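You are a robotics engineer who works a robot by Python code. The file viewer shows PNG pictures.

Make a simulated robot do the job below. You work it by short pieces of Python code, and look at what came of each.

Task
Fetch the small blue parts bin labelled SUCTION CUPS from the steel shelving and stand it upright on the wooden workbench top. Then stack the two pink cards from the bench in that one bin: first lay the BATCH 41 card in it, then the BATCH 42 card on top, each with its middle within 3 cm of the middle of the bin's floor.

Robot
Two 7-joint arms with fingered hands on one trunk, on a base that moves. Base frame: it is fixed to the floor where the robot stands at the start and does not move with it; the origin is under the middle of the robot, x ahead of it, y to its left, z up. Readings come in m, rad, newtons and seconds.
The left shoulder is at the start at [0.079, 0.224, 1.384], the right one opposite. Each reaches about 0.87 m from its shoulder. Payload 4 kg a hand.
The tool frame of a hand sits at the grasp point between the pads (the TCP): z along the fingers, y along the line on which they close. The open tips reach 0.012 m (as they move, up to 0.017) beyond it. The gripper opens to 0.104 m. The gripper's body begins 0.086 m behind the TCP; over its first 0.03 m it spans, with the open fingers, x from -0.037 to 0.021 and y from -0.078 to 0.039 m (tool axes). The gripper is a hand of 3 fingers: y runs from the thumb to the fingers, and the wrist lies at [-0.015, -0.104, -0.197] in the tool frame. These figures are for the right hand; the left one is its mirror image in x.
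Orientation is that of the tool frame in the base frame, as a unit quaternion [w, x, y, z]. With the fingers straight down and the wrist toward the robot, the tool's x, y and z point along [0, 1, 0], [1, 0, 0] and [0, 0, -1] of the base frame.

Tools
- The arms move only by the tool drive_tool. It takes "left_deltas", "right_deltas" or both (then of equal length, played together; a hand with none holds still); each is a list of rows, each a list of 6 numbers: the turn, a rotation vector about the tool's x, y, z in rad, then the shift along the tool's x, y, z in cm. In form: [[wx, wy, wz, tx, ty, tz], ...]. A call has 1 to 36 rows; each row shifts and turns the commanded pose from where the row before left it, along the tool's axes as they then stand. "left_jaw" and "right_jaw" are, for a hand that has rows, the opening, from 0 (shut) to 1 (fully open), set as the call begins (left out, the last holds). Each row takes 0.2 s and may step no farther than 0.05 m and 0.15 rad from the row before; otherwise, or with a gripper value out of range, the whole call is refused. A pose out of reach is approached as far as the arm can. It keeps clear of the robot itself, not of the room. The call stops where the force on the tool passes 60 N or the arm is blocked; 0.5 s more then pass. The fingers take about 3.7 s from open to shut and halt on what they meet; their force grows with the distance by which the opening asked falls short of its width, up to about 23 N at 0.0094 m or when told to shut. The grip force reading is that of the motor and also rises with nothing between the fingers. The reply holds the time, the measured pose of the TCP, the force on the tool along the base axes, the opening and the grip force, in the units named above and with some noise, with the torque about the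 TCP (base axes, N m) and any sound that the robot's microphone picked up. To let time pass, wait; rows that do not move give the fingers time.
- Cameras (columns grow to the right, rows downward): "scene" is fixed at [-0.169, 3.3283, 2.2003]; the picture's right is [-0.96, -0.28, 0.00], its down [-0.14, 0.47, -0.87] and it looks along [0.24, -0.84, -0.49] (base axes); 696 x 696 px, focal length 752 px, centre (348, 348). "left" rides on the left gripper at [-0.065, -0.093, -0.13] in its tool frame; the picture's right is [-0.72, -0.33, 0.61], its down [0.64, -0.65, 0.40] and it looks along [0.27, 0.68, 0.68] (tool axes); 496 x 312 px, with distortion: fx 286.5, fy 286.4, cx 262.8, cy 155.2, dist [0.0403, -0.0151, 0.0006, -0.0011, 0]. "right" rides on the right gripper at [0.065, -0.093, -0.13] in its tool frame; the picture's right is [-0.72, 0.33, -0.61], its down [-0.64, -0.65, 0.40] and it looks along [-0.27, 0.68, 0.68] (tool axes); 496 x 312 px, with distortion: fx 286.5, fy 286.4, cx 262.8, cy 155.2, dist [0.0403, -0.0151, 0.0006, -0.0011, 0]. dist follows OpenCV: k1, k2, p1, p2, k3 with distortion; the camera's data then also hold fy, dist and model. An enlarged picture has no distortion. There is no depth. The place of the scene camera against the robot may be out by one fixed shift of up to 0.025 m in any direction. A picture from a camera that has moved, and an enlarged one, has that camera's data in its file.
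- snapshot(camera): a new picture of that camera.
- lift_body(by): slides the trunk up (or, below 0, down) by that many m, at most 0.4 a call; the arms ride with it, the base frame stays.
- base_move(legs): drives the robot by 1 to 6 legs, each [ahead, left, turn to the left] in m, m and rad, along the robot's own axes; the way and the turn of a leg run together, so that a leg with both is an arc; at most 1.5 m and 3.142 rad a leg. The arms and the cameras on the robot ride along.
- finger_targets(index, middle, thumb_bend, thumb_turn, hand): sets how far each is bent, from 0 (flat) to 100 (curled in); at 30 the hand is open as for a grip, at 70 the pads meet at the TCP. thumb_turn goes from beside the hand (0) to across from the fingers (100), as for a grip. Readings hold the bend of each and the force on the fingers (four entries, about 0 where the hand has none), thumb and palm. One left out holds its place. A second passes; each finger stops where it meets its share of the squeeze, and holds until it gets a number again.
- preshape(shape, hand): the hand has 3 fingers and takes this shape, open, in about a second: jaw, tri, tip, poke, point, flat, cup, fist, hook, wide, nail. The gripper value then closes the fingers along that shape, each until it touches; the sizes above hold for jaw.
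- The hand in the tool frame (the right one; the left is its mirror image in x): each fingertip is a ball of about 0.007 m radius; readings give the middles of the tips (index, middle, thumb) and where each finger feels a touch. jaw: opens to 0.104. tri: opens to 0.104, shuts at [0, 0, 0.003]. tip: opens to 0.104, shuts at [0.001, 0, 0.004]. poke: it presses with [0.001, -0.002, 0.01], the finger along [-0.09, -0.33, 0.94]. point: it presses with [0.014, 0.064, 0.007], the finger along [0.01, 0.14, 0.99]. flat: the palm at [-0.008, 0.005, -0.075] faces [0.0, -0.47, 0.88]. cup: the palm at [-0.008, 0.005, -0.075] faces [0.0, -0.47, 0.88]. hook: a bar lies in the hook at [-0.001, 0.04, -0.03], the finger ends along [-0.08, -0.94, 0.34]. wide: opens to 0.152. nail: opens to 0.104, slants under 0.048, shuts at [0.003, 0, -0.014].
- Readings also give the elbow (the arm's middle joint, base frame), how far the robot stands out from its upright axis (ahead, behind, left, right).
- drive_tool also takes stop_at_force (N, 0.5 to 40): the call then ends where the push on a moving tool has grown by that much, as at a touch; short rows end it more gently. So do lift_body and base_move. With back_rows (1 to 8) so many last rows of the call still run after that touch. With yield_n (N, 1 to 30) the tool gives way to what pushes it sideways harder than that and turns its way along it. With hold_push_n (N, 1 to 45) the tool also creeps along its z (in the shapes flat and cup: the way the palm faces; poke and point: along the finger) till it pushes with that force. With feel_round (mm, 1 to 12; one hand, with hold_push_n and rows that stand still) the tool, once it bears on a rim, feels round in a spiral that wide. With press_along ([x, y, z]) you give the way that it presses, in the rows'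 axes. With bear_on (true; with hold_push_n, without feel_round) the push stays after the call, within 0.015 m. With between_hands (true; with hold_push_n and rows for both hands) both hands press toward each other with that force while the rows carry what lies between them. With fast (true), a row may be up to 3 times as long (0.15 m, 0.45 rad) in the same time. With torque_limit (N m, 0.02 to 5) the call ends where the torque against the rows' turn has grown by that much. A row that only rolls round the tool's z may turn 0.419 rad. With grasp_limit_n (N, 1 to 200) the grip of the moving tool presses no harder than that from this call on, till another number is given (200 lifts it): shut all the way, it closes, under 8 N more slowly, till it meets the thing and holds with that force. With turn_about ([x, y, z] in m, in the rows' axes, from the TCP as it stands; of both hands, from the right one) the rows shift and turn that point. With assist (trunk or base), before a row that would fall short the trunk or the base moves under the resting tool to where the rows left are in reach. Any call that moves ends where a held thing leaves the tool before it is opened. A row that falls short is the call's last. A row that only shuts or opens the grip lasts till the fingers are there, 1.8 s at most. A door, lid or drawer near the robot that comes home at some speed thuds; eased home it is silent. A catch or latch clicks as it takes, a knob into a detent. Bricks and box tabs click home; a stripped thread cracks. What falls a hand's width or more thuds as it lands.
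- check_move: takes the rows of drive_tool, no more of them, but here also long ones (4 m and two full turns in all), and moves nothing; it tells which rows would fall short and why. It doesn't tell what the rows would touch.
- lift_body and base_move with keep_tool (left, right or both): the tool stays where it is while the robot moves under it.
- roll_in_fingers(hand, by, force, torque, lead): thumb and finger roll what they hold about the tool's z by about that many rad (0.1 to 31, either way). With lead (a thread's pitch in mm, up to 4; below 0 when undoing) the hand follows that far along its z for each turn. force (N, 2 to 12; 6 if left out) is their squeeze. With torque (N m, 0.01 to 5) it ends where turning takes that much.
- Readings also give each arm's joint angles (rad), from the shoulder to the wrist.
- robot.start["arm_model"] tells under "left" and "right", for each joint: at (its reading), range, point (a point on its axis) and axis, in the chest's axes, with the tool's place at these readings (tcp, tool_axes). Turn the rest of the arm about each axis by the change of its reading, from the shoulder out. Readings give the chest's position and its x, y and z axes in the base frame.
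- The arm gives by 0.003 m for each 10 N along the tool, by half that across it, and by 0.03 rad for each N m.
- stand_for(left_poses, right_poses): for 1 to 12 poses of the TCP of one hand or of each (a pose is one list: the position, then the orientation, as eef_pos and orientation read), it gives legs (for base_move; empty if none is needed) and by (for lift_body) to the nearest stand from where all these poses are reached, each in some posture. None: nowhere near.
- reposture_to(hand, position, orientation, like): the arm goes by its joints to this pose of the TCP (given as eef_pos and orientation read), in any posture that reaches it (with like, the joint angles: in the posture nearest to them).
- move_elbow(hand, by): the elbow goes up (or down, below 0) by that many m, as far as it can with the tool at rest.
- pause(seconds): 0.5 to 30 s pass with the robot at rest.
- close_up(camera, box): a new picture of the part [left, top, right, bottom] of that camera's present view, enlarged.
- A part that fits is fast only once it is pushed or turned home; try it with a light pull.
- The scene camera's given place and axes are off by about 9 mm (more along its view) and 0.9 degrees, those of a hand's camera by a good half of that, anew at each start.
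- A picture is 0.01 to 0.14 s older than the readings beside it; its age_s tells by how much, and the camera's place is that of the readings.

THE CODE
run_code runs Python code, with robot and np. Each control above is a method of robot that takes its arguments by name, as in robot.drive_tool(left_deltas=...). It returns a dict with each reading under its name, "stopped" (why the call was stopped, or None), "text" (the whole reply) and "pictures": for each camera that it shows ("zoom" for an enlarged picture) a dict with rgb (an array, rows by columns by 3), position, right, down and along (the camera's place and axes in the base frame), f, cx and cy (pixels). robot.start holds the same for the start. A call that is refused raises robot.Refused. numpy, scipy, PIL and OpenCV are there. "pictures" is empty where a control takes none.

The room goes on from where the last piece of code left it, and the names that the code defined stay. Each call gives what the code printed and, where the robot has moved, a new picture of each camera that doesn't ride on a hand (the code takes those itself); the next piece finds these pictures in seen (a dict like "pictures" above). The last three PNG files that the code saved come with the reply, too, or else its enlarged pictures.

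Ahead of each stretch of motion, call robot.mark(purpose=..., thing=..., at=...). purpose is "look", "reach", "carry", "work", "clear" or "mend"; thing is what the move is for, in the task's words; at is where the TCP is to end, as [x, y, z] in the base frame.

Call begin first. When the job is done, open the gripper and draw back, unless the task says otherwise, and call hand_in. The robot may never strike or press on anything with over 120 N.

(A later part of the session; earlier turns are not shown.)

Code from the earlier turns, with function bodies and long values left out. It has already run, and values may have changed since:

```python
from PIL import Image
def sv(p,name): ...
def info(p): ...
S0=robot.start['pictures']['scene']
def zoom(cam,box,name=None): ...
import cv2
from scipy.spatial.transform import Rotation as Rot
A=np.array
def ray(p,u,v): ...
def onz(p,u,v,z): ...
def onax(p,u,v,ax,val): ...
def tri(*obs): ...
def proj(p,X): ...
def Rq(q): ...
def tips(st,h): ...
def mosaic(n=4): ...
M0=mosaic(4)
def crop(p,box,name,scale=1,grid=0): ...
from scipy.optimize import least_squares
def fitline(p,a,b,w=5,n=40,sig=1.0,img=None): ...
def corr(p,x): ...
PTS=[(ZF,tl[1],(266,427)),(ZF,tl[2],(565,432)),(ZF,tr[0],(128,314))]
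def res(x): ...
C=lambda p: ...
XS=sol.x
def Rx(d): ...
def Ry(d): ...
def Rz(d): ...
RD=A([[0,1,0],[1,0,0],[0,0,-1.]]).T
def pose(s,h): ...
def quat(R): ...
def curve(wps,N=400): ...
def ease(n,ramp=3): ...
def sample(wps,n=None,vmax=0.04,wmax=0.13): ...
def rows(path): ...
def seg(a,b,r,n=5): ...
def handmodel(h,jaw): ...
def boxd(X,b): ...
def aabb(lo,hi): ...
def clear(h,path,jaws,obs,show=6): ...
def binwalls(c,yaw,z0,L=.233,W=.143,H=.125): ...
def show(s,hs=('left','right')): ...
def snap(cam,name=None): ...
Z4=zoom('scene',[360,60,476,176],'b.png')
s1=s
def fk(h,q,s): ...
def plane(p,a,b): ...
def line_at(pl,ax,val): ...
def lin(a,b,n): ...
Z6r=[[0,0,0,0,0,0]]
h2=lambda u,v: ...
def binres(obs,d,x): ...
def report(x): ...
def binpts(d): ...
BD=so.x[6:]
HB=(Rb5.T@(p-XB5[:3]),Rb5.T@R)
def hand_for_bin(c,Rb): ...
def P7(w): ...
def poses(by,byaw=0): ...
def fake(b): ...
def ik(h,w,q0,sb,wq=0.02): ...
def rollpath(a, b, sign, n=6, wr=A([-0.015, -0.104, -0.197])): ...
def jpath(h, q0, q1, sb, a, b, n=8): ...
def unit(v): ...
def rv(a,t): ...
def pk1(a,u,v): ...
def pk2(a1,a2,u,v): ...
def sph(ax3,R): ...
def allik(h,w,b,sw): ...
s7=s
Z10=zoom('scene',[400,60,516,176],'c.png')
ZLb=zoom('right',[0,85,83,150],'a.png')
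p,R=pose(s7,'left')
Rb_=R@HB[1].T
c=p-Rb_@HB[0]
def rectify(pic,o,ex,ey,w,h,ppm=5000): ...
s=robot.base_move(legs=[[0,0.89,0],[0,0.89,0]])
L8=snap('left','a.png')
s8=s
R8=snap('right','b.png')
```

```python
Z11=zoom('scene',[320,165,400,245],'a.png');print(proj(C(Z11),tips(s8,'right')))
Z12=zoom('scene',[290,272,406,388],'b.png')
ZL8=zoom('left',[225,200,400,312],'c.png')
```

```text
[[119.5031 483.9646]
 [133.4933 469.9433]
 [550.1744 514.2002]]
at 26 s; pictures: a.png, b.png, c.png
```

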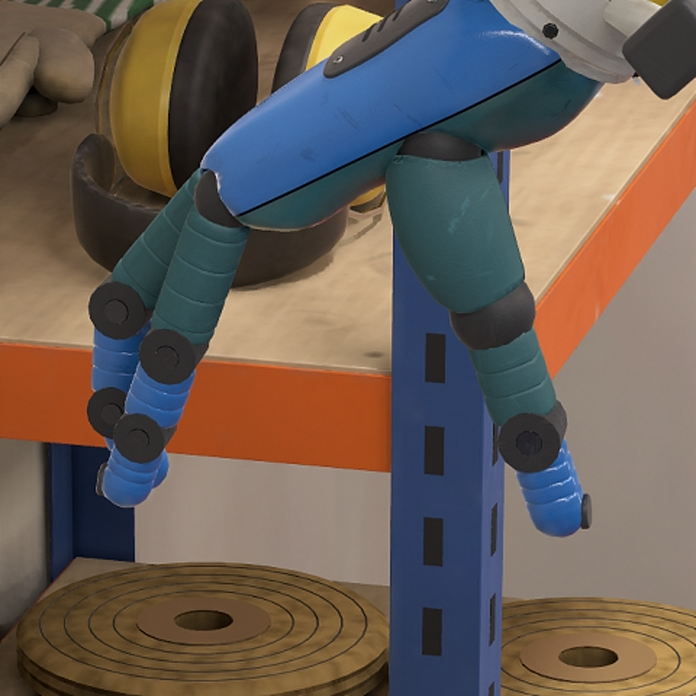

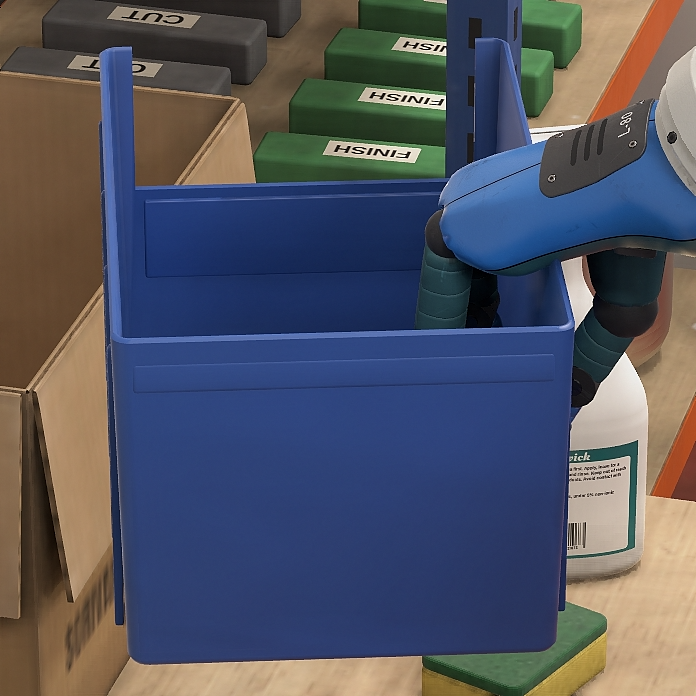

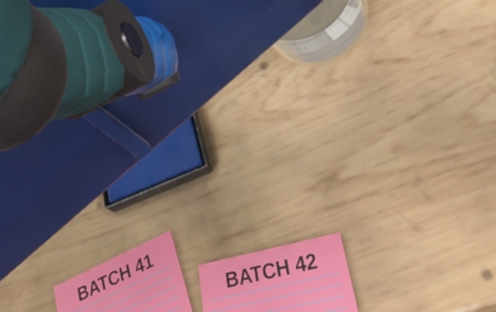

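```python
t8=tips(s8,'right');t7=tips(s7,'right')
PTS+=[(Z11,t8[0],(128,482)),(Z11,t8[2],(556,510)),(Z10,t7[0],(327,174)),(Z10,t7[2],(492,180)),(Z4,tips(s1,'left')[2],(288,357))]
sol=least_squares(res,XS,loss='soft_l1');XS=sol.x;print(XS,sol.fun.round(1));m=C(M0)
BM={'c41a':(1060,2362),'c41b':(1191,2381),'c41c':(1129,2565),'c41d':(991,2542),'c42a':(1233,2202),'c42b':(1346,2235),'c42c':(1256,2389),'c42d':(1135,2350),
    'k1':(961,2169),'k2':(1371,2121),'k3':(1344,1911),'k4':(1431,1921),'k5':(1422,1814),'k6':(1167,1677),'k7':(1319,1704),'k8':(1401,1742),'box':(1190,1617)}
for k,pic,uv in [('c41a',ZL8,(170,232)),('c41d',ZL8,(54,287)),('c42a',ZL8,(340,233)),('c42d',ZL8,(198,265)),('k1',ZL8,(264,66)),('k2',ZL8,(487,275)),('k3',L8,h2(949,460)),('k3',R8,h2(115,523)),('k4',R8,h2(73,576)),('k5',R8,h2(192,594)),('k6',R8,h2(371,478)),('k7',R8,h2(323,554)),('k8',R8,h2(270,595)),('box',R8,h2(416,498))]:
    print(k,tri((m,*BM[k]),(pic,*uv)))
obs8=[(L8,'r3t',h2(529,162)),(L8,'r3b',h2(684,395)),(L8,'r4b',h2(817,275)),(L8,'nFb',h2(884,222)),(C(Z12),'nBt',(577,329)),(C(Z12),'nBb',(556,650)),(C(Z12),'fBt',(111,343)),(C(Z12),'fBb',(130,663)),(C(Z12),'nFt',(507,38)),(C(Z12),'fFt',(99,47))]
so=least_squares(lambda v:binres(obs8,BD,v),np.r_[.2,1.99,1.4,0,0,.35]);XB8=so.x;print(so.fun);report(XB8)
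so=least_squares(lambda v:np.r_[binres(obs8,v[6:],v[:6]),(v[6:]-BD)*300],np.r_[XB8,BD]);print(so.x,so.fun.round(1));report(so.x[:6])
```

```text
[-0.0097 -0.0052 -0.0125 -0.0147  0.0041 -0.008  -0.0007] [-0.1 -0.   0.   1.  -0.  -0.  -0.2 -0.8  0.9  0.4  0.  -5.   0.6 -0.1  0.7  0.  -0.7 -0.4 -0.3  0.   0.1  0.3 -0.3  0.5 -0.4  0.3  0.4 -0.8 -0.9
  0.2 -0.5 -0.1]
c41a (array([0.3219, 2.2123, 0.9077]), [0.0007, 0.0007])
c41d (array([0.3132, 2.337 , 0.9071]), [0.0, 0.0])
c42a (array([0.2694, 2.0678, 0.9084]), [0.0014, 0.0014])
c42d (array([0.2857, 2.1927, 0.908 ]), [0.0006, 0.0006])
k1 (array([0.4358, 2.0839, 0.907 ]), [0.0, 0.0])
k2 (array([0.2094, 1.9776, 0.9068]), [0.0011, 0.0011])
k3 (array([0.2828, 1.7863, 0.9079]), [0.0014, 0.0014])
k3 (array([0.2871, 1.7776, 0.9003]), [0.003, 0.003])
k4 (array([0.2275, 1.773 , 0.9006]), [0.0033, 0.0033])
k5 (array([0.2643, 1.6595, 0.9012]), [0.0033, 0.0033])
k6 (array([0.4948, 1.546 , 0.9037]), [0.0028, 0.0028])
k7 (array([0.3735, 1.5487, 0.9023]), [0.0029, 0.0029])
k8 (array([0.3018, 1.5802, 0.9025]), [0.0037, 0.0037])
box (array([0.5048, 1.4689, 0.9091]), [0.0052, 0.0052])
[-0.8017  1.467  -2.3279 -0.1915 -2.9032  2.14    5.2979 -2.4832 -2.7248 -1.1302 -1.3306  1.9678  4.3448 -2.3162  0.6372  1.5915 -4.6888  0.5046
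  2.1182 -0.1498]
yaw,pitch,roll [19.762  -0.8383  0.1366]
nBt [0.0933 2.0744 1.5348]
nBb [0.0962 2.0746 1.4109]
nFt [0.1715 1.8568 1.5342]
nFb [0.1737 1.859  1.4103]
fBt [0.2269 2.1224 1.5369]
fBb [0.2279 2.122  1.4129]
fFt [0.3051 1.9048 1.5363]
fFb [0.3054 1.9063 1.4124]
[ 0.1986  1.9955  1.4156 -0.0078 -0.0109  0.3398  0.1462  0.2271  0.1224  0.0581  0.1063  0.0039  0.      0.0659  0.0034] [-1.   0.4 -0.4 -0.5  0.7  0.3  0.6 -0.3 -0.8 -0.1  1.2  0.4  1.5 -0.8 -1.6  0.4 -1.2  0.3  0.5  0.2  1.3 -1.2 -0.8 -0.1 -0.7 -0.2  0.5  0.  -2.1]
yaw,pitch,roll [19.4744 -0.5389 -0.5418]
nBt [0.0916 2.0815 1.5388]
nBb [0.0944 2.0802 1.4149]
nFt [0.1687 1.8636 1.541 ]
nFb [0.1708 1.8641 1.4171]
fBt [0.2255 2.1288 1.5401]
fBb [0.2263 2.1268 1.4162]
fFt [0.3025 1.9109 1.5423]
fFb [0.3027 1.9108 1.4184]
at 26 s; pictures: none, as the robot has not moved
```

```python
BD8=so.x[6:].copy();XB8=(XB8+so.x[:6])/2
p,R=pose(s8,'left');Rb8=Rot.from_rotvec(XB8[3:]).as_matrix();HB=(Rb8.T@(p-XB8[:3]),Rb8.T@R);print(HB[0])
BC=A([.298,1.86,.905])
T_end=hand_for_bin(BC,np.eye(3));T_ab=hand_for_bin(BC+[0,0,.02],np.eye(3));print(T_end)
wps=[(p,R),hand_for_bin([.305,1.935,1.31],Rz(12)),hand_for_bin([.345,1.885,1.16],Rz(5)),hand_for_bin([.315,1.863,1.01],Rz(1)),T_ab]
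path=sample(wps,vmax=.033);print(len(path))
print(robot.check_move(left_deltas=rows(path))['text'])
sh=A(s8['chest position'])+[.077,.223,.003]
print([round(float(np.linalg.norm(w[0]+w[1]@A([.015,-.104,-.197])-sh)),3) for w in path])
b=[-.2328,1.783,0]
for o in allik('left',T_end,b,range(0,181,20)): print('  ',o[0],o[1].round(2),round(o[2],2),o[3].round(2))
```

```text
[-0.0706  0.0177  0.0385]
(array([0.2274, 1.8777, 0.9435]), array([[ 0.195 ,  0.9797,  0.0462],
       [ 0.9637, -0.1826, -0.1947],
       [-0.1823,  0.0825, -0.9798]]))
22
left hand would fall short: row 13, 14, 15, 16, 17, 18, 19, 20 (row 13: joint 1, 2 at its end (1 is at the shoulder); short by 0.014 m and 0.0 rad; another posture of the arm reaches the last pose; with assist the robot looks for a place from which the rows are in reach)
left fingertips at the last pose, as now bent (base frame): [[0.233, 1.87, 0.963], [0.234, 1.887, 0.96], [0.221, 1.878, 0.961]]
[0.29, 0.29, 0.291, 0.293, 0.297, 0.3, 0.302, 0.303, 0.304, 0.307, 0.31, 0.314, 0.316, 0.317, 0.318, 0.32, 0.325, 0.334, 0.345, 0.356, 0.364, 0.366]
   0 [-0.23 -0.01 -0.23  2.07  0.14 -1.13  0.  ] 0.4 [ 0.04  0.21 -0.32]
   20 [-0.14  0.28 -0.4   2.07  0.17 -1.08  0.33] 0.45 [ 0.06  0.3  -0.31]
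   40 [ 0.01  0.54 -0.59  2.07  0.18 -1.03  0.67] 0.45 [ 0.1   0.37 -0.28]
   60 [ 0.22  0.77 -0.85  2.07  0.17 -0.98  1.02] 0.45 [ 0.16  0.43 -0.23]
   80 [ 0.52  0.93 -1.18  2.07  0.14 -0.93  1.38] 0.45 [ 0.22  0.45 -0.17]
   100 [ 0.89  0.98 -1.59  2.07  0.09 -0.89  1.76] 0.45 [ 0.28  0.44 -0.1 ]
   120 [ 1.26  0.91 -2.    2.07  0.02 -0.88  2.15] 0.45 [ 0.34  0.41 -0.04]
   140 [ 1.54  0.75 -2.32  2.07 -0.05 -0.88  2.54] 0.24 [0.37 0.34 0.01]
at 26 s; pictures: scene
```

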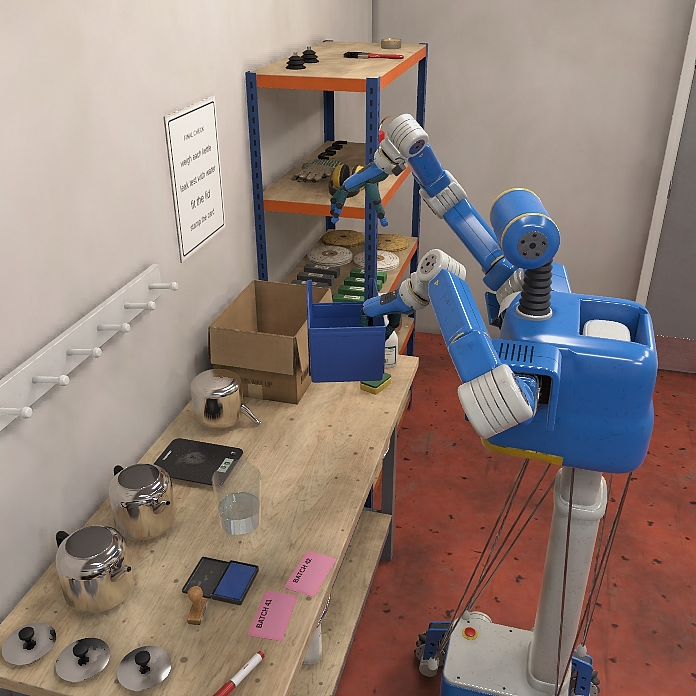

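```python
ql=A(s8['left_joint angles'])
T_hi=hand_for_bin(BC+[0,0,.06],np.eye(3))
for sw in (20,40,60,80,100):
    o=[o for o in allik('left',T_hi,b,[sw]) if o[1][5]<0][0]
    jp=jpath('left',ql,o[1],s8,(p,R),T_hi,12)
    print(sw,o[1].round(2),robot.check_move(left_deltas=rows(jp+[T_end]))['text'].split('\n')[0])
    if sw in(40,80):
      for w in jp[::2]:
        Rb_=w[1]@HB[1].T;print('    ',w[0].round(3),Rot.from_matrix(Rb_).as_euler('ZYX',degrees=True).round(1))
```

```text
20 [-0.08  0.28 -0.37  2.21  0.2  -1.28  0.36] every row is in reach
40 [ 0.06  0.56 -0.54  2.21  0.25 -1.21  0.68] every row is in reach
     [0.127 1.986 1.451] [19.6 -0.7 -0.2]
     [0.19  2.056 1.41 ] [23.9 -0.8 -4.8]
     [0.234 2.105 1.331] [26.2  0.6 -6. ]
     [0.258 2.115 1.229] [25.2  2.5 -4.9]
     [0.263 2.077 1.126] [20.3  4.  -2.8]
     [0.252 1.994 1.045] [11.6  3.6 -1.1]
     [0.227 1.878 1.003] [0. 0. 0.]
60 [ 0.26  0.81 -0.78  2.21  0.28 -1.13  1.  ] every row is in reach
80 [ 0.57  0.99 -1.11  2.21  0.28 -1.04  1.34] every row is in reach
     [0.127 1.986 1.451] [19.6 -0.7 -0.2]
     [0.194 2.045 1.414] [27.3 -0.2 -6.1]
     [0.245 2.083 1.344] [31.4  1.5 -8.4]
     [0.278 2.084 1.254] [31.1  2.9 -7.9]
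     [0.289 2.043 1.158] [25.8  3.4 -5.7]
     [0.274 1.969 1.072] [15.3  2.4 -2.8]
     [0.227 1.878 1.003] [ 0.  0. -0.]
100 [ 0.97  1.07 -1.54  2.21  0.24 -0.96  1.7 ] every row is in reach
at 26 s; pictures: scene
```

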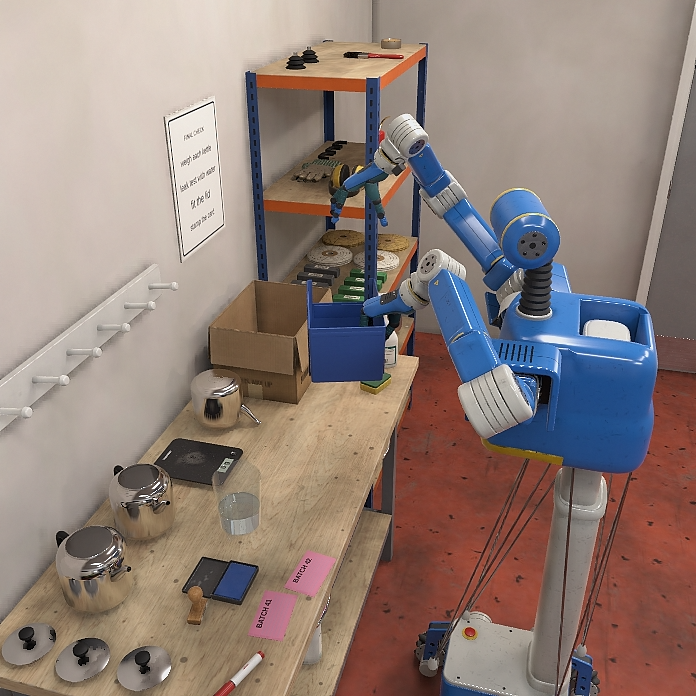

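```python
def downpath(k,kx=0):
    wps=[(p,R),hand_for_bin([.285+kx,1.96+k,1.31],Rz(17)),hand_for_bin([.325+kx,1.92+k,1.17],Rz(12)),hand_for_bin([.31,1.872+.25*k,1.02],Rz(4)),T_ab]
    return sample(wps,vmax=.033)
for kx in (0,.02):
  for k in (0,.03,.06,.09,.12,.15):
    path=downpath(k,kx)
    print(kx,k,len(path),robot.check_move(left_deltas=rows(path+[T_end]))['text'].split('\n')[0][:170])
```

```text
0 0 21 left hand would fall short: row 13, 14, 15, 16, 17, 18, 19, 20, 21 (row 13: joint 1, 2 at its end (1 is at the shoulder); short by 0.022 m and 0.017 rad; another posture 
0 0.03 22 left hand would fall short: row 14, 15, 16, 17, 18, 19, 20, 21, 22 (row 14: joint 1, 2 at its end (1 is at the shoulder); short by 0.016 m and 0.017 rad; another posture 
0 0.06 22 left hand would fall short: row 15, 16, 17, 18, 19, 20, 21, 22 (row 15: joint 1, 2 at its end (1 is at the shoulder); short by 0.033 m and 0.017 rad; another posture of t
0 0.09 23 every row is in reach
0 0.12 25 every row is in reach
0 0.15 28 every row is in reach
0.02 0 22 left hand would fall short: row 13, 14, 15, 16, 17, 18, 19, 20, 21, 22 (row 13: joint 1, 2 at its end (1 is at the shoulder); short by 0.007 m and 0.0 rad; another postur
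0.02 0.03 22 left hand would fall short: row 14, 15, 16, 17, 18, 19, 20, 21, 22 (row 14: joint 1, 2 at its end (1 is at the shoulder); short by 0.017 m and 0.017 rad; another posture 
0.02 0.06 23 left hand would fall short: row 15, 16, 17, 18, 19, 20, 21, 22, 23 (row 15: joint 1, 2 at its end (1 is at the shoulder); short by 0.011 m and 0.0 rad; another posture of
0.02 0.09 24 every row is in reach
0.02 0.12 26 every row is in reach
0.02 0.15 28 every row is in reach
at 26 s; pictures: scene
```

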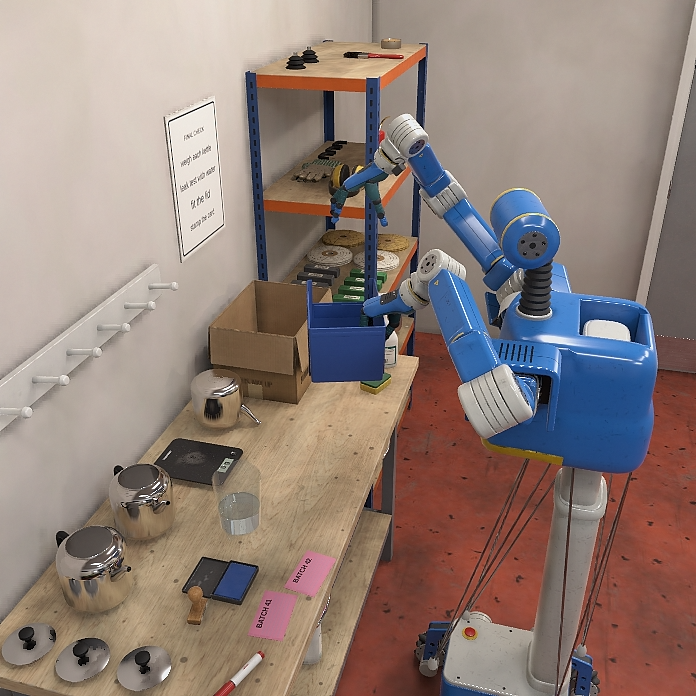

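```python
k=.12
wps=[(p,R),hand_for_bin([.28,1.96+k,1.31],Rz(17)),hand_for_bin([.312,1.92+k,1.17],Rz(12)),hand_for_bin([.299,1.872+.25*k,1.02],Rz(4)),T_ab]
path=sample(wps,vmax=.03)
def glassclear(path):
    out=[]
    for w in path:
        Rb_=w[1]@HB[1].T;c=w[0]-Rb_@HB[0]
        bx=(c+Rb_@A([0,0,.062]),A([.076,.122,.063]),Rb_)
        X=A([[.466+.055*np.cos(a),2.02+.055*np.sin(a),z] for a in np.linspace(0,6.28,24) for z in(.92,.98,1.05)])
        out.append(boxd(X,bx).min())
    return min(out)
txt=robot.check_move(left_deltas=rows(path+[T_end]))['text'];print(len(path),glassclear(path),txt)
if txt.startswith('every') and glassclear(path)>.025:
    s=robot.drive_tool(left_deltas=rows(path));show(s,['left']);print(pose(s,'left')[0]-T_ab[0])
    L9=snap('left','a.png');s9=s
    Z13=zoom('scene',[260,380,430,550],'b.png')
    R9=snap('right','c.png')
```

```text
28 0.04233138499342963 every row is in reach
left fingertips at the last pose, as now bent (base frame): [[0.233, 1.87, 0.943], [0.234, 1.887, 0.94], [0.221, 1.878, 0.941]]
t 33.2 stopped None base [-0.2328, 1.7778, -0.003] chest [-0.2299, 1.7787, 1.3822]
left pos [0.2294, 1.8771, 0.9646] q [0.089, 0.767, 0.634, -0.042] F [0.5, -0.9, -3.1] M [0.07, 0.23, -0.01] w 0.0002 gf 23.7 ff [14.8, 4.6, 0.0, 0.0, 22.4, 4.2] bend [71.0, 71.0, 69.0, 100.0]
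   tips [[-0.0053, 0.0033, 0.0028], [0.0107, 0.0029, 0.0028], [0.0004, -0.007, 0.0022]] q [0.284, 0.834, -0.874, 2.122, 0.208, -1.018, 1.084] elbow [-0.0552, 2.2165, 1.1675]
  > left_touch: [[-0.0059, 0.0017, 0.0026], [0.0099, -0.0027, 0.0031], [0.001, -0.0027, 0.0032]]
  > left joints allow a turn about the tool's z of: [0.873, -1.571]
[ 0.002  -0.0006  0.0011]
at 33 s; pictures: scene, a.png, b.png, c.png
```

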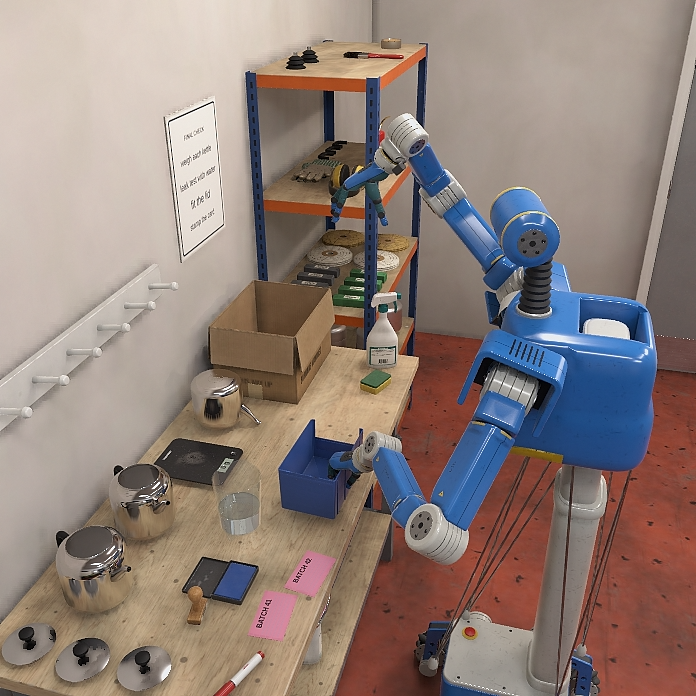

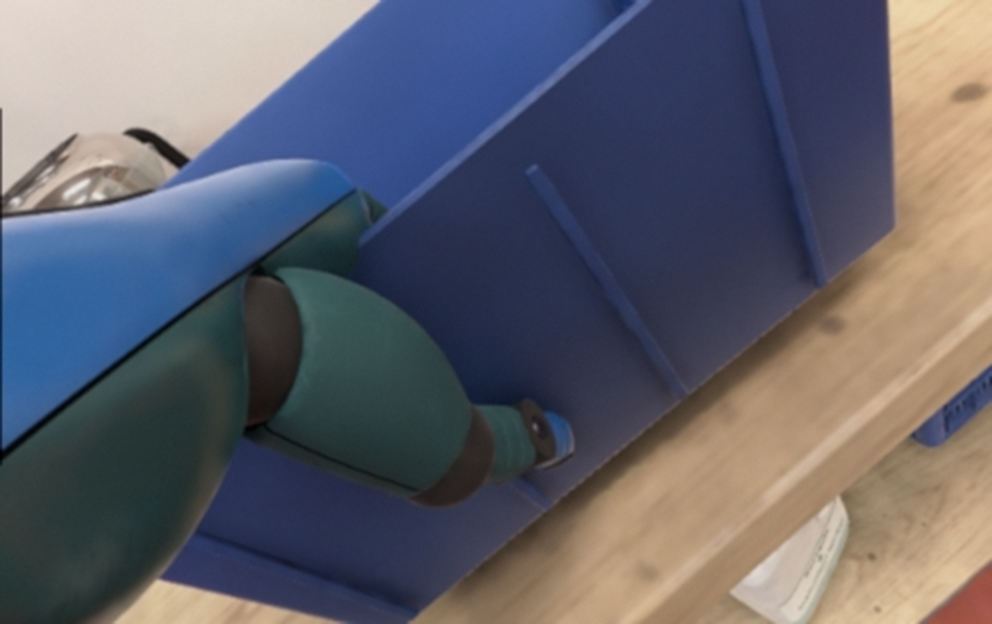

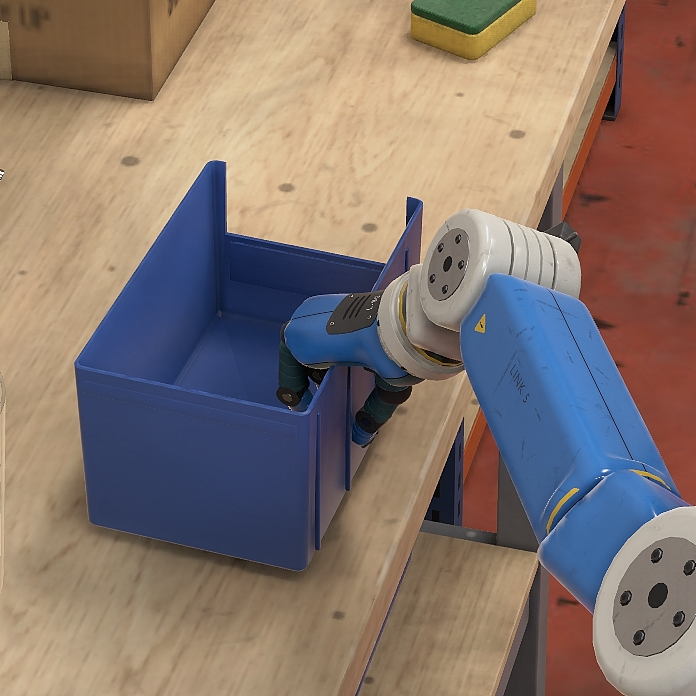

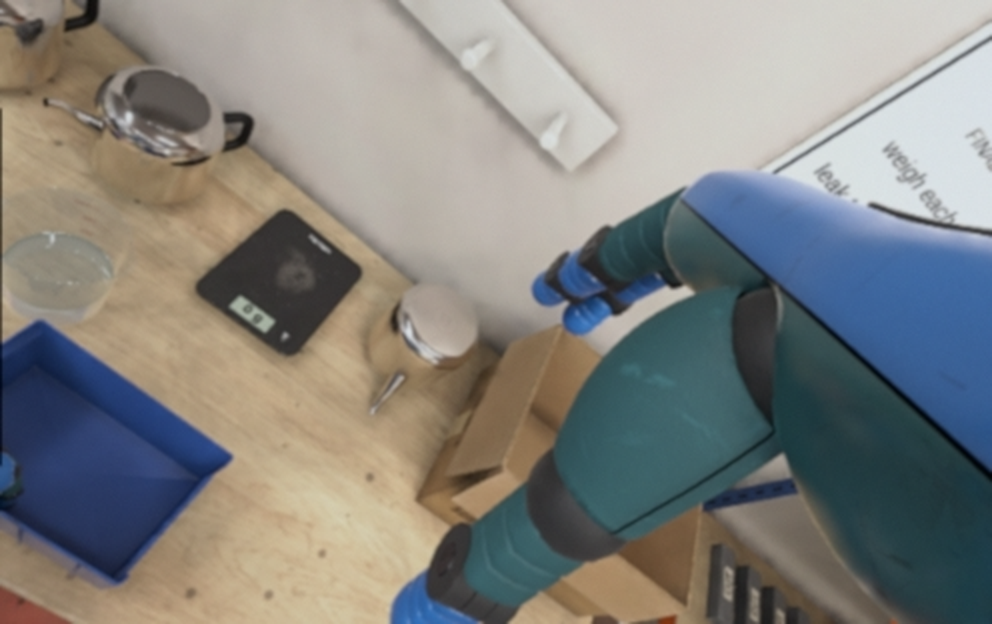

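```python
p,R=pose(s,'left')
mid=(p+[0,0,-.012],Ry(.5)@R);end=(p+[0,0,-.03],Ry(.5)@R)
s=robot.drive_tool(left_deltas=rows(lin((p,R),mid,3))+rows(lin(mid,end,9)),stop_at_force=4.0);show(s,['left'])
L10=snap('left','a.png');s10=s
Z14=zoom('scene',[260,380,430,550],'b.png')
```

```text
t 35.4 stopped stopped in row 9 (left hand): the force on the tool changed by as much as was asked; the commanded pose now lies on the row's line, as far along as the tool got base [-0.2328, 1.7778, -0.003] chest [-0.2304, 1.7784, 1.3822]
left pos [0.2298, 1.878, 0.9492] q [0.086, 0.766, 0.636, -0.043] F [-0.3, -0.3, 2.0] M [0.11, 0.19, 0.05] w 0.0002 gf 22.9 ff [10.7, 7.2, 0.0, 0.1, 20.4, 3.6] bend [71.0, 70.0, 70.0, 100.0]
   tips [[-0.0091, 0.0024, 0.0032], [0.01, 0.0056, 0.0055], [0.0081, -0.0063, 0.0018]] q [0.272, 0.813, -0.885, 2.079, 0.187, -0.988, 1.079] elbow [-0.0582, 2.2123, 1.1631]
  > left_touch: [[-0.0085, -0.0015, 0.0019], [0.0109, 0.0014, 0.005], [0.0067, -0.0024, 0.0024]]
  > left joints allow a turn about the tool's z of: [0.873, -1.571]
  > stopped in row 9 (left hand): the force on the tool changed by as much as was asked; the commanded pose now lies on the row's line, as far along as the tool got
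at 35 s; pictures: scene, a.png, b.png
```

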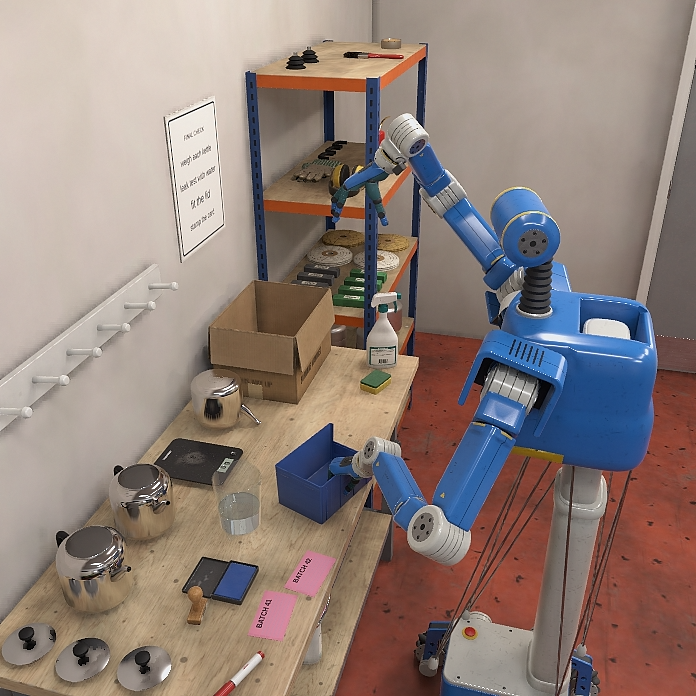

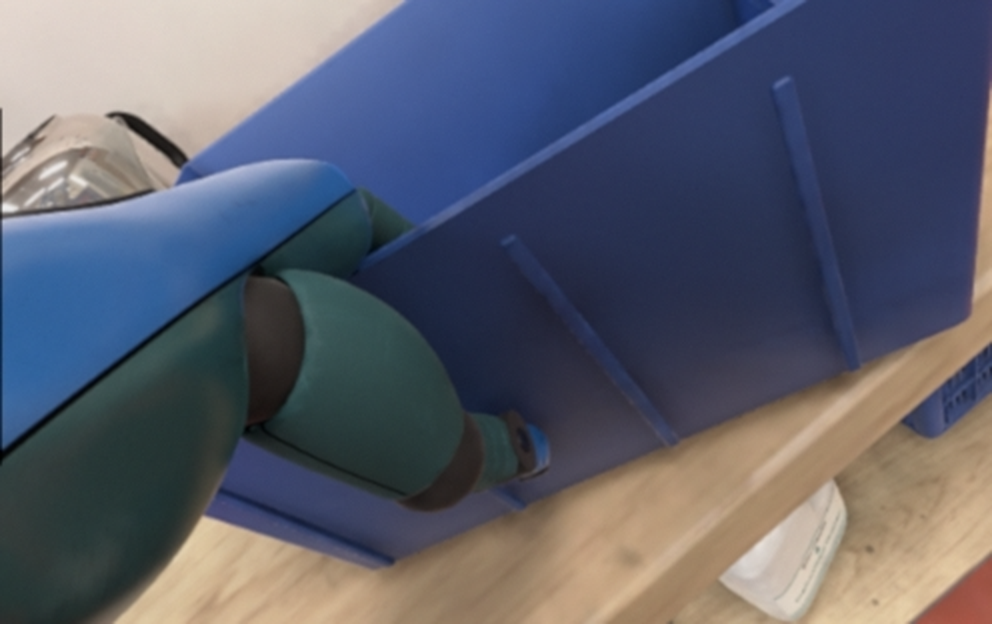

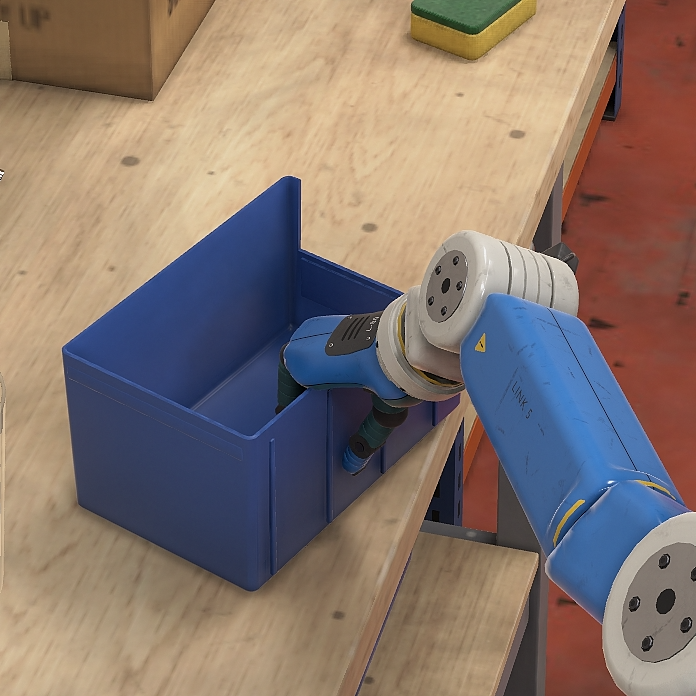

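```python
R10=snap('right','a.png')
obs10=[(L10,'r3t',h2(508,239)),(L10,'r3b',h2(675,445)),(L10,'r4t',h2(781,80)),(L10,'r4b',h2(854,369)),(L10,'r2b',h2(520,508)),(L10,'nFb',h2(972,318)),(L10,'nBb',h2(376,570)),
 (C(Z14),'nBt',(251,439)),(C(Z14),'nBb',(254,593)),(C(Z14),'fBt',(60,348)),(C(Z14),'fBb',(77,504)),(C(Z14),'fFt',(288,175)),(C(Z14),'r1t',(273,440)),(C(Z14),'r1b',(275,574)),(C(Z14),'r2b',(331,522)),(C(Z14),'r3b',(384,473)),(C(Z14),'r4b',(434,426))]
so=least_squares(lambda v:np.r_[binres(obs10,v[6:],v[:6]),(v[6:]-BD8)*100],np.r_[.29,1.84,.905,0,0,-.35,BD8]);print(so.x,so.fun.round(1));BD=so.x[6:];XB10=so.x[:6];report(XB10)
print('edge',[onz(L10,u/2,v/2,.907) for u,v in[(600,618),(990,277)]],[onz(m,*uv,.907) for uv in[(1672,1430),(1135,2774)]])
print('glass',[onz(m,*uv,.907) for uv in[(900+60,1800+345)]])
```

```text
[ 0.2933  1.8404  0.9026 -0.0115 -0.0121 -0.3549  0.143   0.2237  0.1254  0.0568  0.1124  0.0093  0.0041  0.0659  0.0091] [-1.5  0.5 -0.1 -0.1 -0.2 -0.2  1.1  0.2  1.2  0.1  1.4  0.2 -0.8 -0.  -0.8 -0.9 -1.   1.1  3.  -0.2 -0.8 -0.6 -2.2  1.   0.3  1.   0.1 -0.8 -0.5
 -0.1 -0.7 -0.1 -0.2 -0.  -0.3 -0.3  0.3 -0.1  0.6  0.5  0.4  0.   0.6]
yaw,pitch,roll [-20.331   -0.7925  -0.5263]
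nBt [0.2639 1.9718 1.026 ]
nBb [0.2657 1.9689 0.9016]
nFt [0.1862 1.7621 1.028 ]
nFb [0.1887 1.761  0.9036]
fBt [0.398  1.9221 1.028 ]
fBb [0.398  1.9199 0.9035]
fFt [0.3203 1.7124 1.03  ]
fFb [0.3209 1.712  0.9056]
edge [array([0.1925, 1.8989, 0.907 ]), array([0.1935, 1.7494, 0.907 ])] [array([0.1923, 1.0758, 0.907 ]), array([0.1938, 2.4467, 0.907 ])]
glass [array([0.4444, 2.0648, 0.907 ])]
at 35 s; pictures: a.png
```

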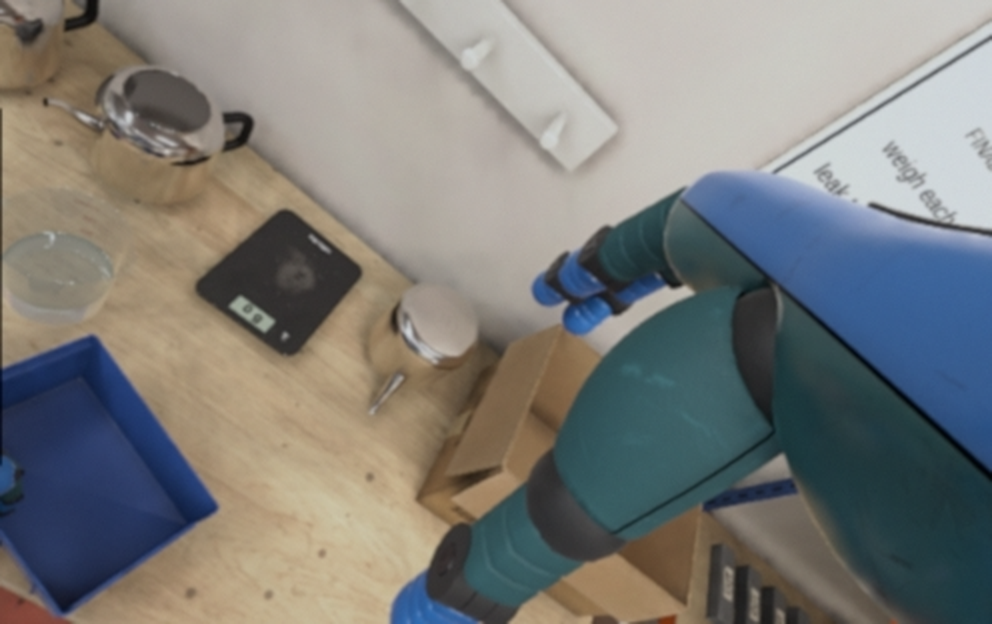

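```python
p,R=pose(s,'left')
tg=p+[.028,-.014,.0003]
robot.mark(purpose='carry',thing='small blue parts bin labelled SUCTION CUPS',at=tg.tolist())
s=robot.drive_tool(left_deltas=rows(sample([(p,R),(tg,R)],n=5)));show(s,['left'])
L11=snap('left','a.png');s11=s
Z15=zoom('scene',[240,370,410,540],'b.png')
```

```text
t 36.9 stopped None base [-0.2328, 1.7778, -0.003] chest [-0.231, 1.7778, 1.3811]
left pos [0.2568, 1.8658, 0.9468] q [0.086, 0.767, 0.635, -0.042] F [-0.6, 0.6, 1.7] M [0.15, 0.06, -0.01] w 0.0002 gf 23.1 ff [11.9, 7.6, 0.1, 0.0, 21.8, 2.2] bend [71.0, 70.0, 70.0, 100.0]
   tips [[-0.0048, 0.0035, 0.0027], [0.0101, 0.0046, 0.0055], [0.0034, -0.0084, 0.0024]] q [0.339, 0.757, -0.887, 1.995, 0.222, -0.988, 1.051] elbow [-0.0374, 2.2005, 1.1579]
  > left_touch: [[-0.0041, -0.001, 0.0018], [0.011, 0.0009, 0.0039], [0.0027, -0.0031, 0.0035]]
  > left joints allow a turn about the tool's z of: [0.873, -1.571]
at 37 s; pictures: scene, a.png, b.png
```

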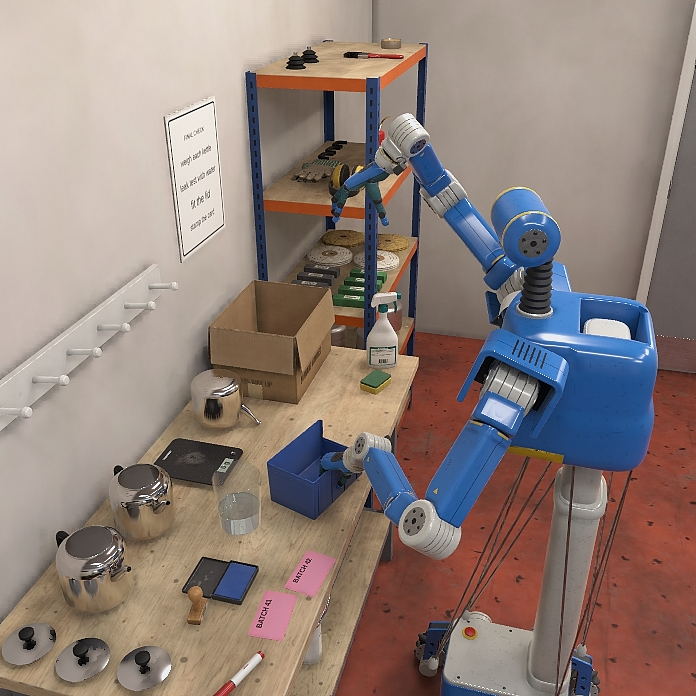

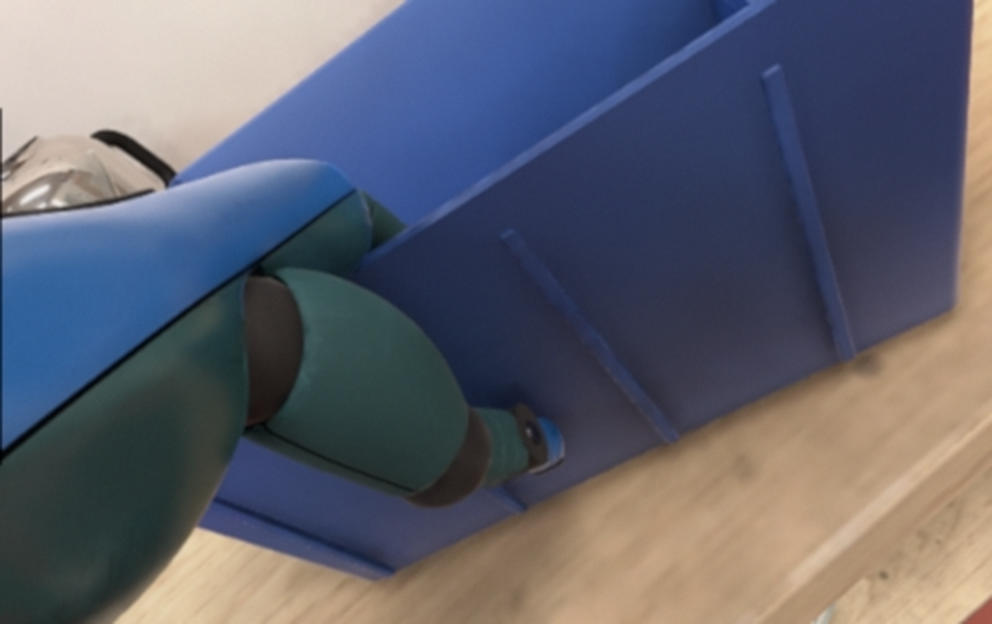

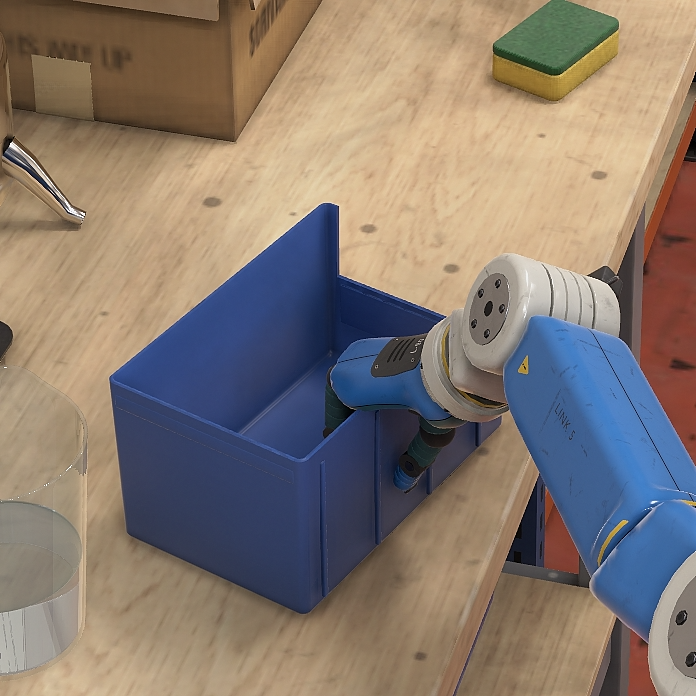

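```python
p,R=pose(s,'left')
up=(A([.258,1.868,1.068]),Rz(-30)@Ry(-10)@RD)
path=sample([(p,R),(p+[0,0,.06],Rz(-21)@Rx(-8)@Ry(-4)@RD),up],vmax=.025)
OBB=binwalls([.321,1.827],-20,.906,L=.228,W=.146)
clear('left',path[2:],.3,OBB,4)
robot.mark(purpose='clear',thing='small blue parts bin labelled SUCTION CUPS',at=up[0].tolist())
s=robot.drive_tool(left_deltas=Z6r*2+rows(path),left_jaw=0.35);show(s,['left'])
L12=snap('left','a.png');s12=s
R12=snap('right','b.png')
Z16=zoom('scene',[240,370,410,540],'c.png')
```

```text
('palm', 'near') (0.0013, 0)
   ('fingers', 'near') (0.0103, 0)
   ('thumb', 'near') (0.0155, 3)
   ('flange', 'near') (0.0483, 0)
t 41.9 stopped None base [-0.2328, 1.7778, -0.003] chest [-0.2295, 1.7778, 1.3814]
left pos [0.2581, 1.8668, 1.0692] q [0.075, 0.863, 0.498, 0.038] F [0.2, -0.6, -0.1] M [0.01, 0.0, 0.0] w 0.0362 gf 0.1 ff [0.1, 0.0, 0.0, 0.1, 0.0, 0.1] bend [56.0, 56.0, 56.0, 100.0]
   tips [[-0.0056, 0.0257, 0.0035], [0.0108, 0.0253, 0.0036], [-0.0001, -0.026, 0.0029]] q [0.543, 0.969, -0.869, 2.244, 0.482, -1.038, 0.803] elbow [0.0055, 2.2386, 1.2316]
  > left joints allow a turn about the tool's z of: [4.014, -1.222]
at 42 s; pictures: scene, a.png, b.png, c.png
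```

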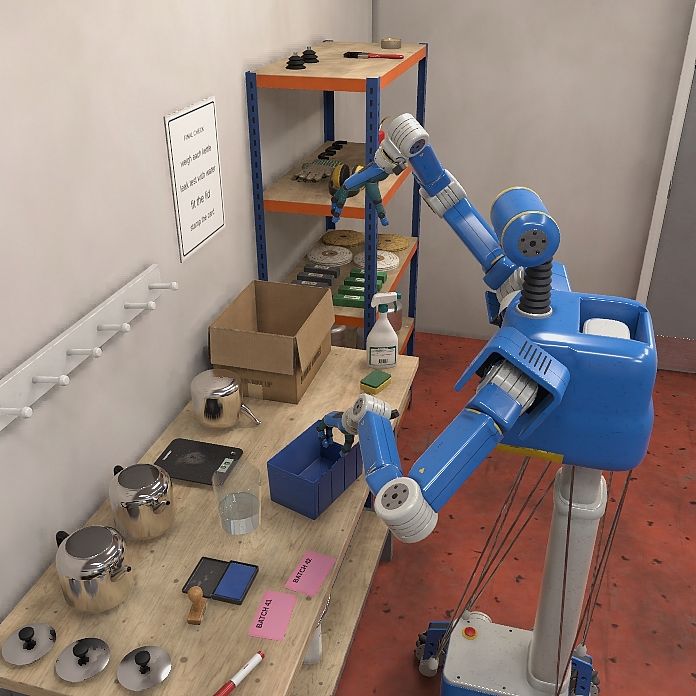

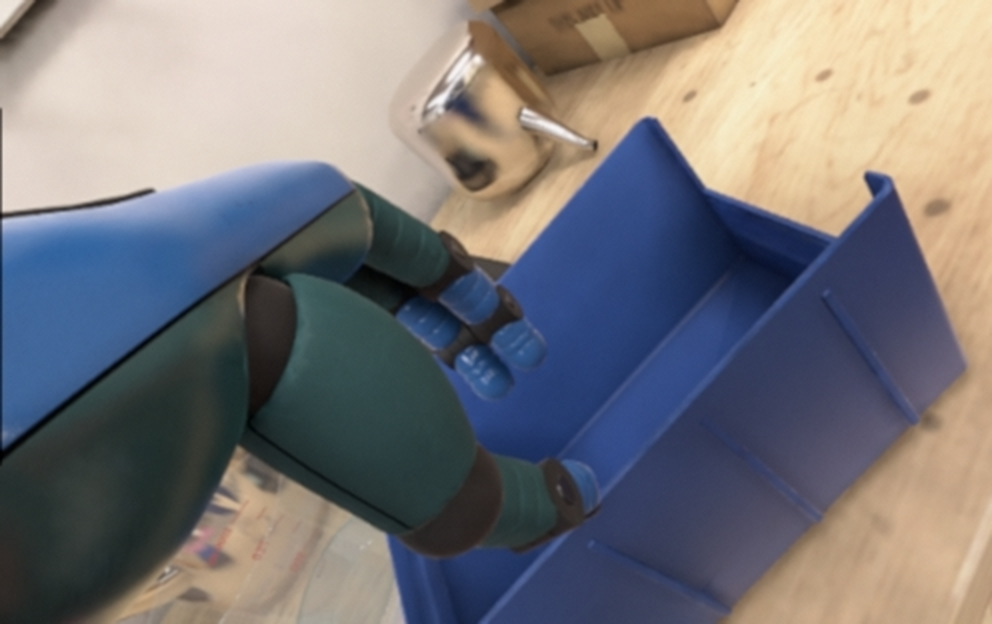

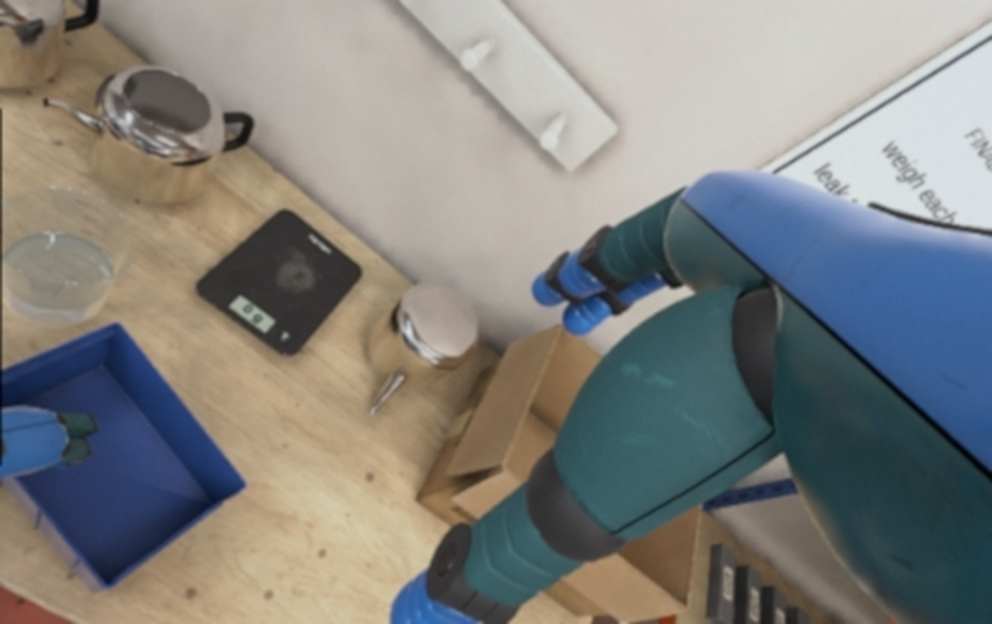

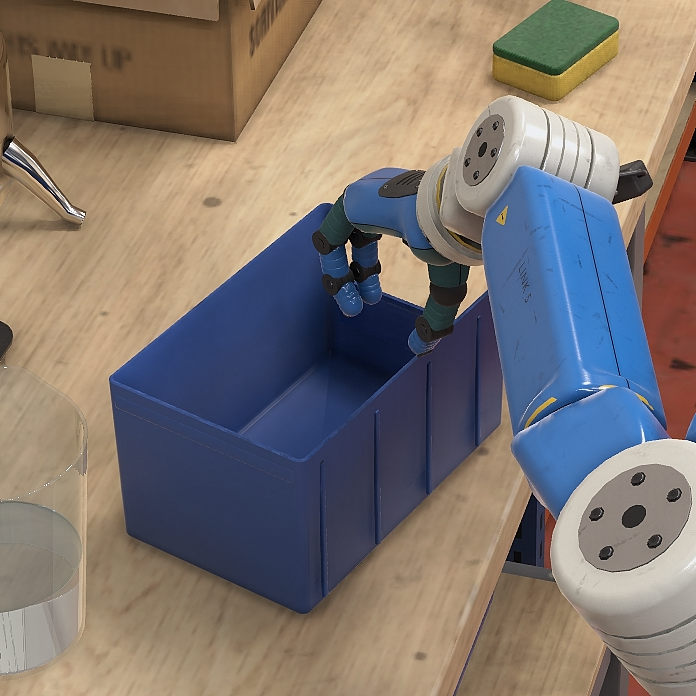

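```python
ZR12=zoom('right',[0,150,200,312],'a.png')
ZC2=zoom('scene',[235,535,351,651])
robot.mark(purpose='reach',thing='BATCH 41 card',at=[0.29,2.272,0.917])
s=robot.base_move(legs=[[-0.01,0.42,0]]);show(s);s13=s
L13=snap('left','b.png')
R13=snap('right','c.png')
```

```text
t 45.2 stopped None base [-0.2455, 2.1966, 0.002] chest [-0.2374, 2.1988, 1.3807]
left pos [0.2486, 2.2895, 1.067] q [0.076, 0.862, 0.5, 0.038] F [0.3, -0.1, 0.5] M [0.0, 0.03, -0.04] w 0.0362 gf 0.0 ff [0.0, 0.1, 0.1, 0.0, 0.0, 0.0] bend [56.0, 56.0, 56.0, 100.0]
   tips [[-0.0056, 0.0257, 0.0035], [0.0108, 0.0253, 0.0036], [-0.0001, -0.026, 0.0029]] q [0.543, 0.969, -0.869, 2.244, 0.482, -1.038, 0.803] elbow [-0.0068, 2.6562, 1.2326]
right pos [0.2296, 2.135, 1.6127] q [0.0, 0.708, 0.706, -0.002] F [-0.2, -0.6, 0.1] M [-0.01, -0.03, 0.03] w 0.1038 gf 0.1 ff [0.1, 0.0, 0.0, 0.0, 0.1, 0.0] bend [30.0, 30.0, 30.0, 97.0]
   tips [[0.0055, 0.0581, 0.0027], [-0.0108, 0.0591, 0.0044], [-0.0002, -0.0592, 0.0023]] q [2.105, 0.902, -0.874, 1.524, -1.564, 1.997, -2.042] elbow [0.0784, 1.8704, 1.6114]
at 45 s; pictures: scene, a.png, b.png, c.png
```

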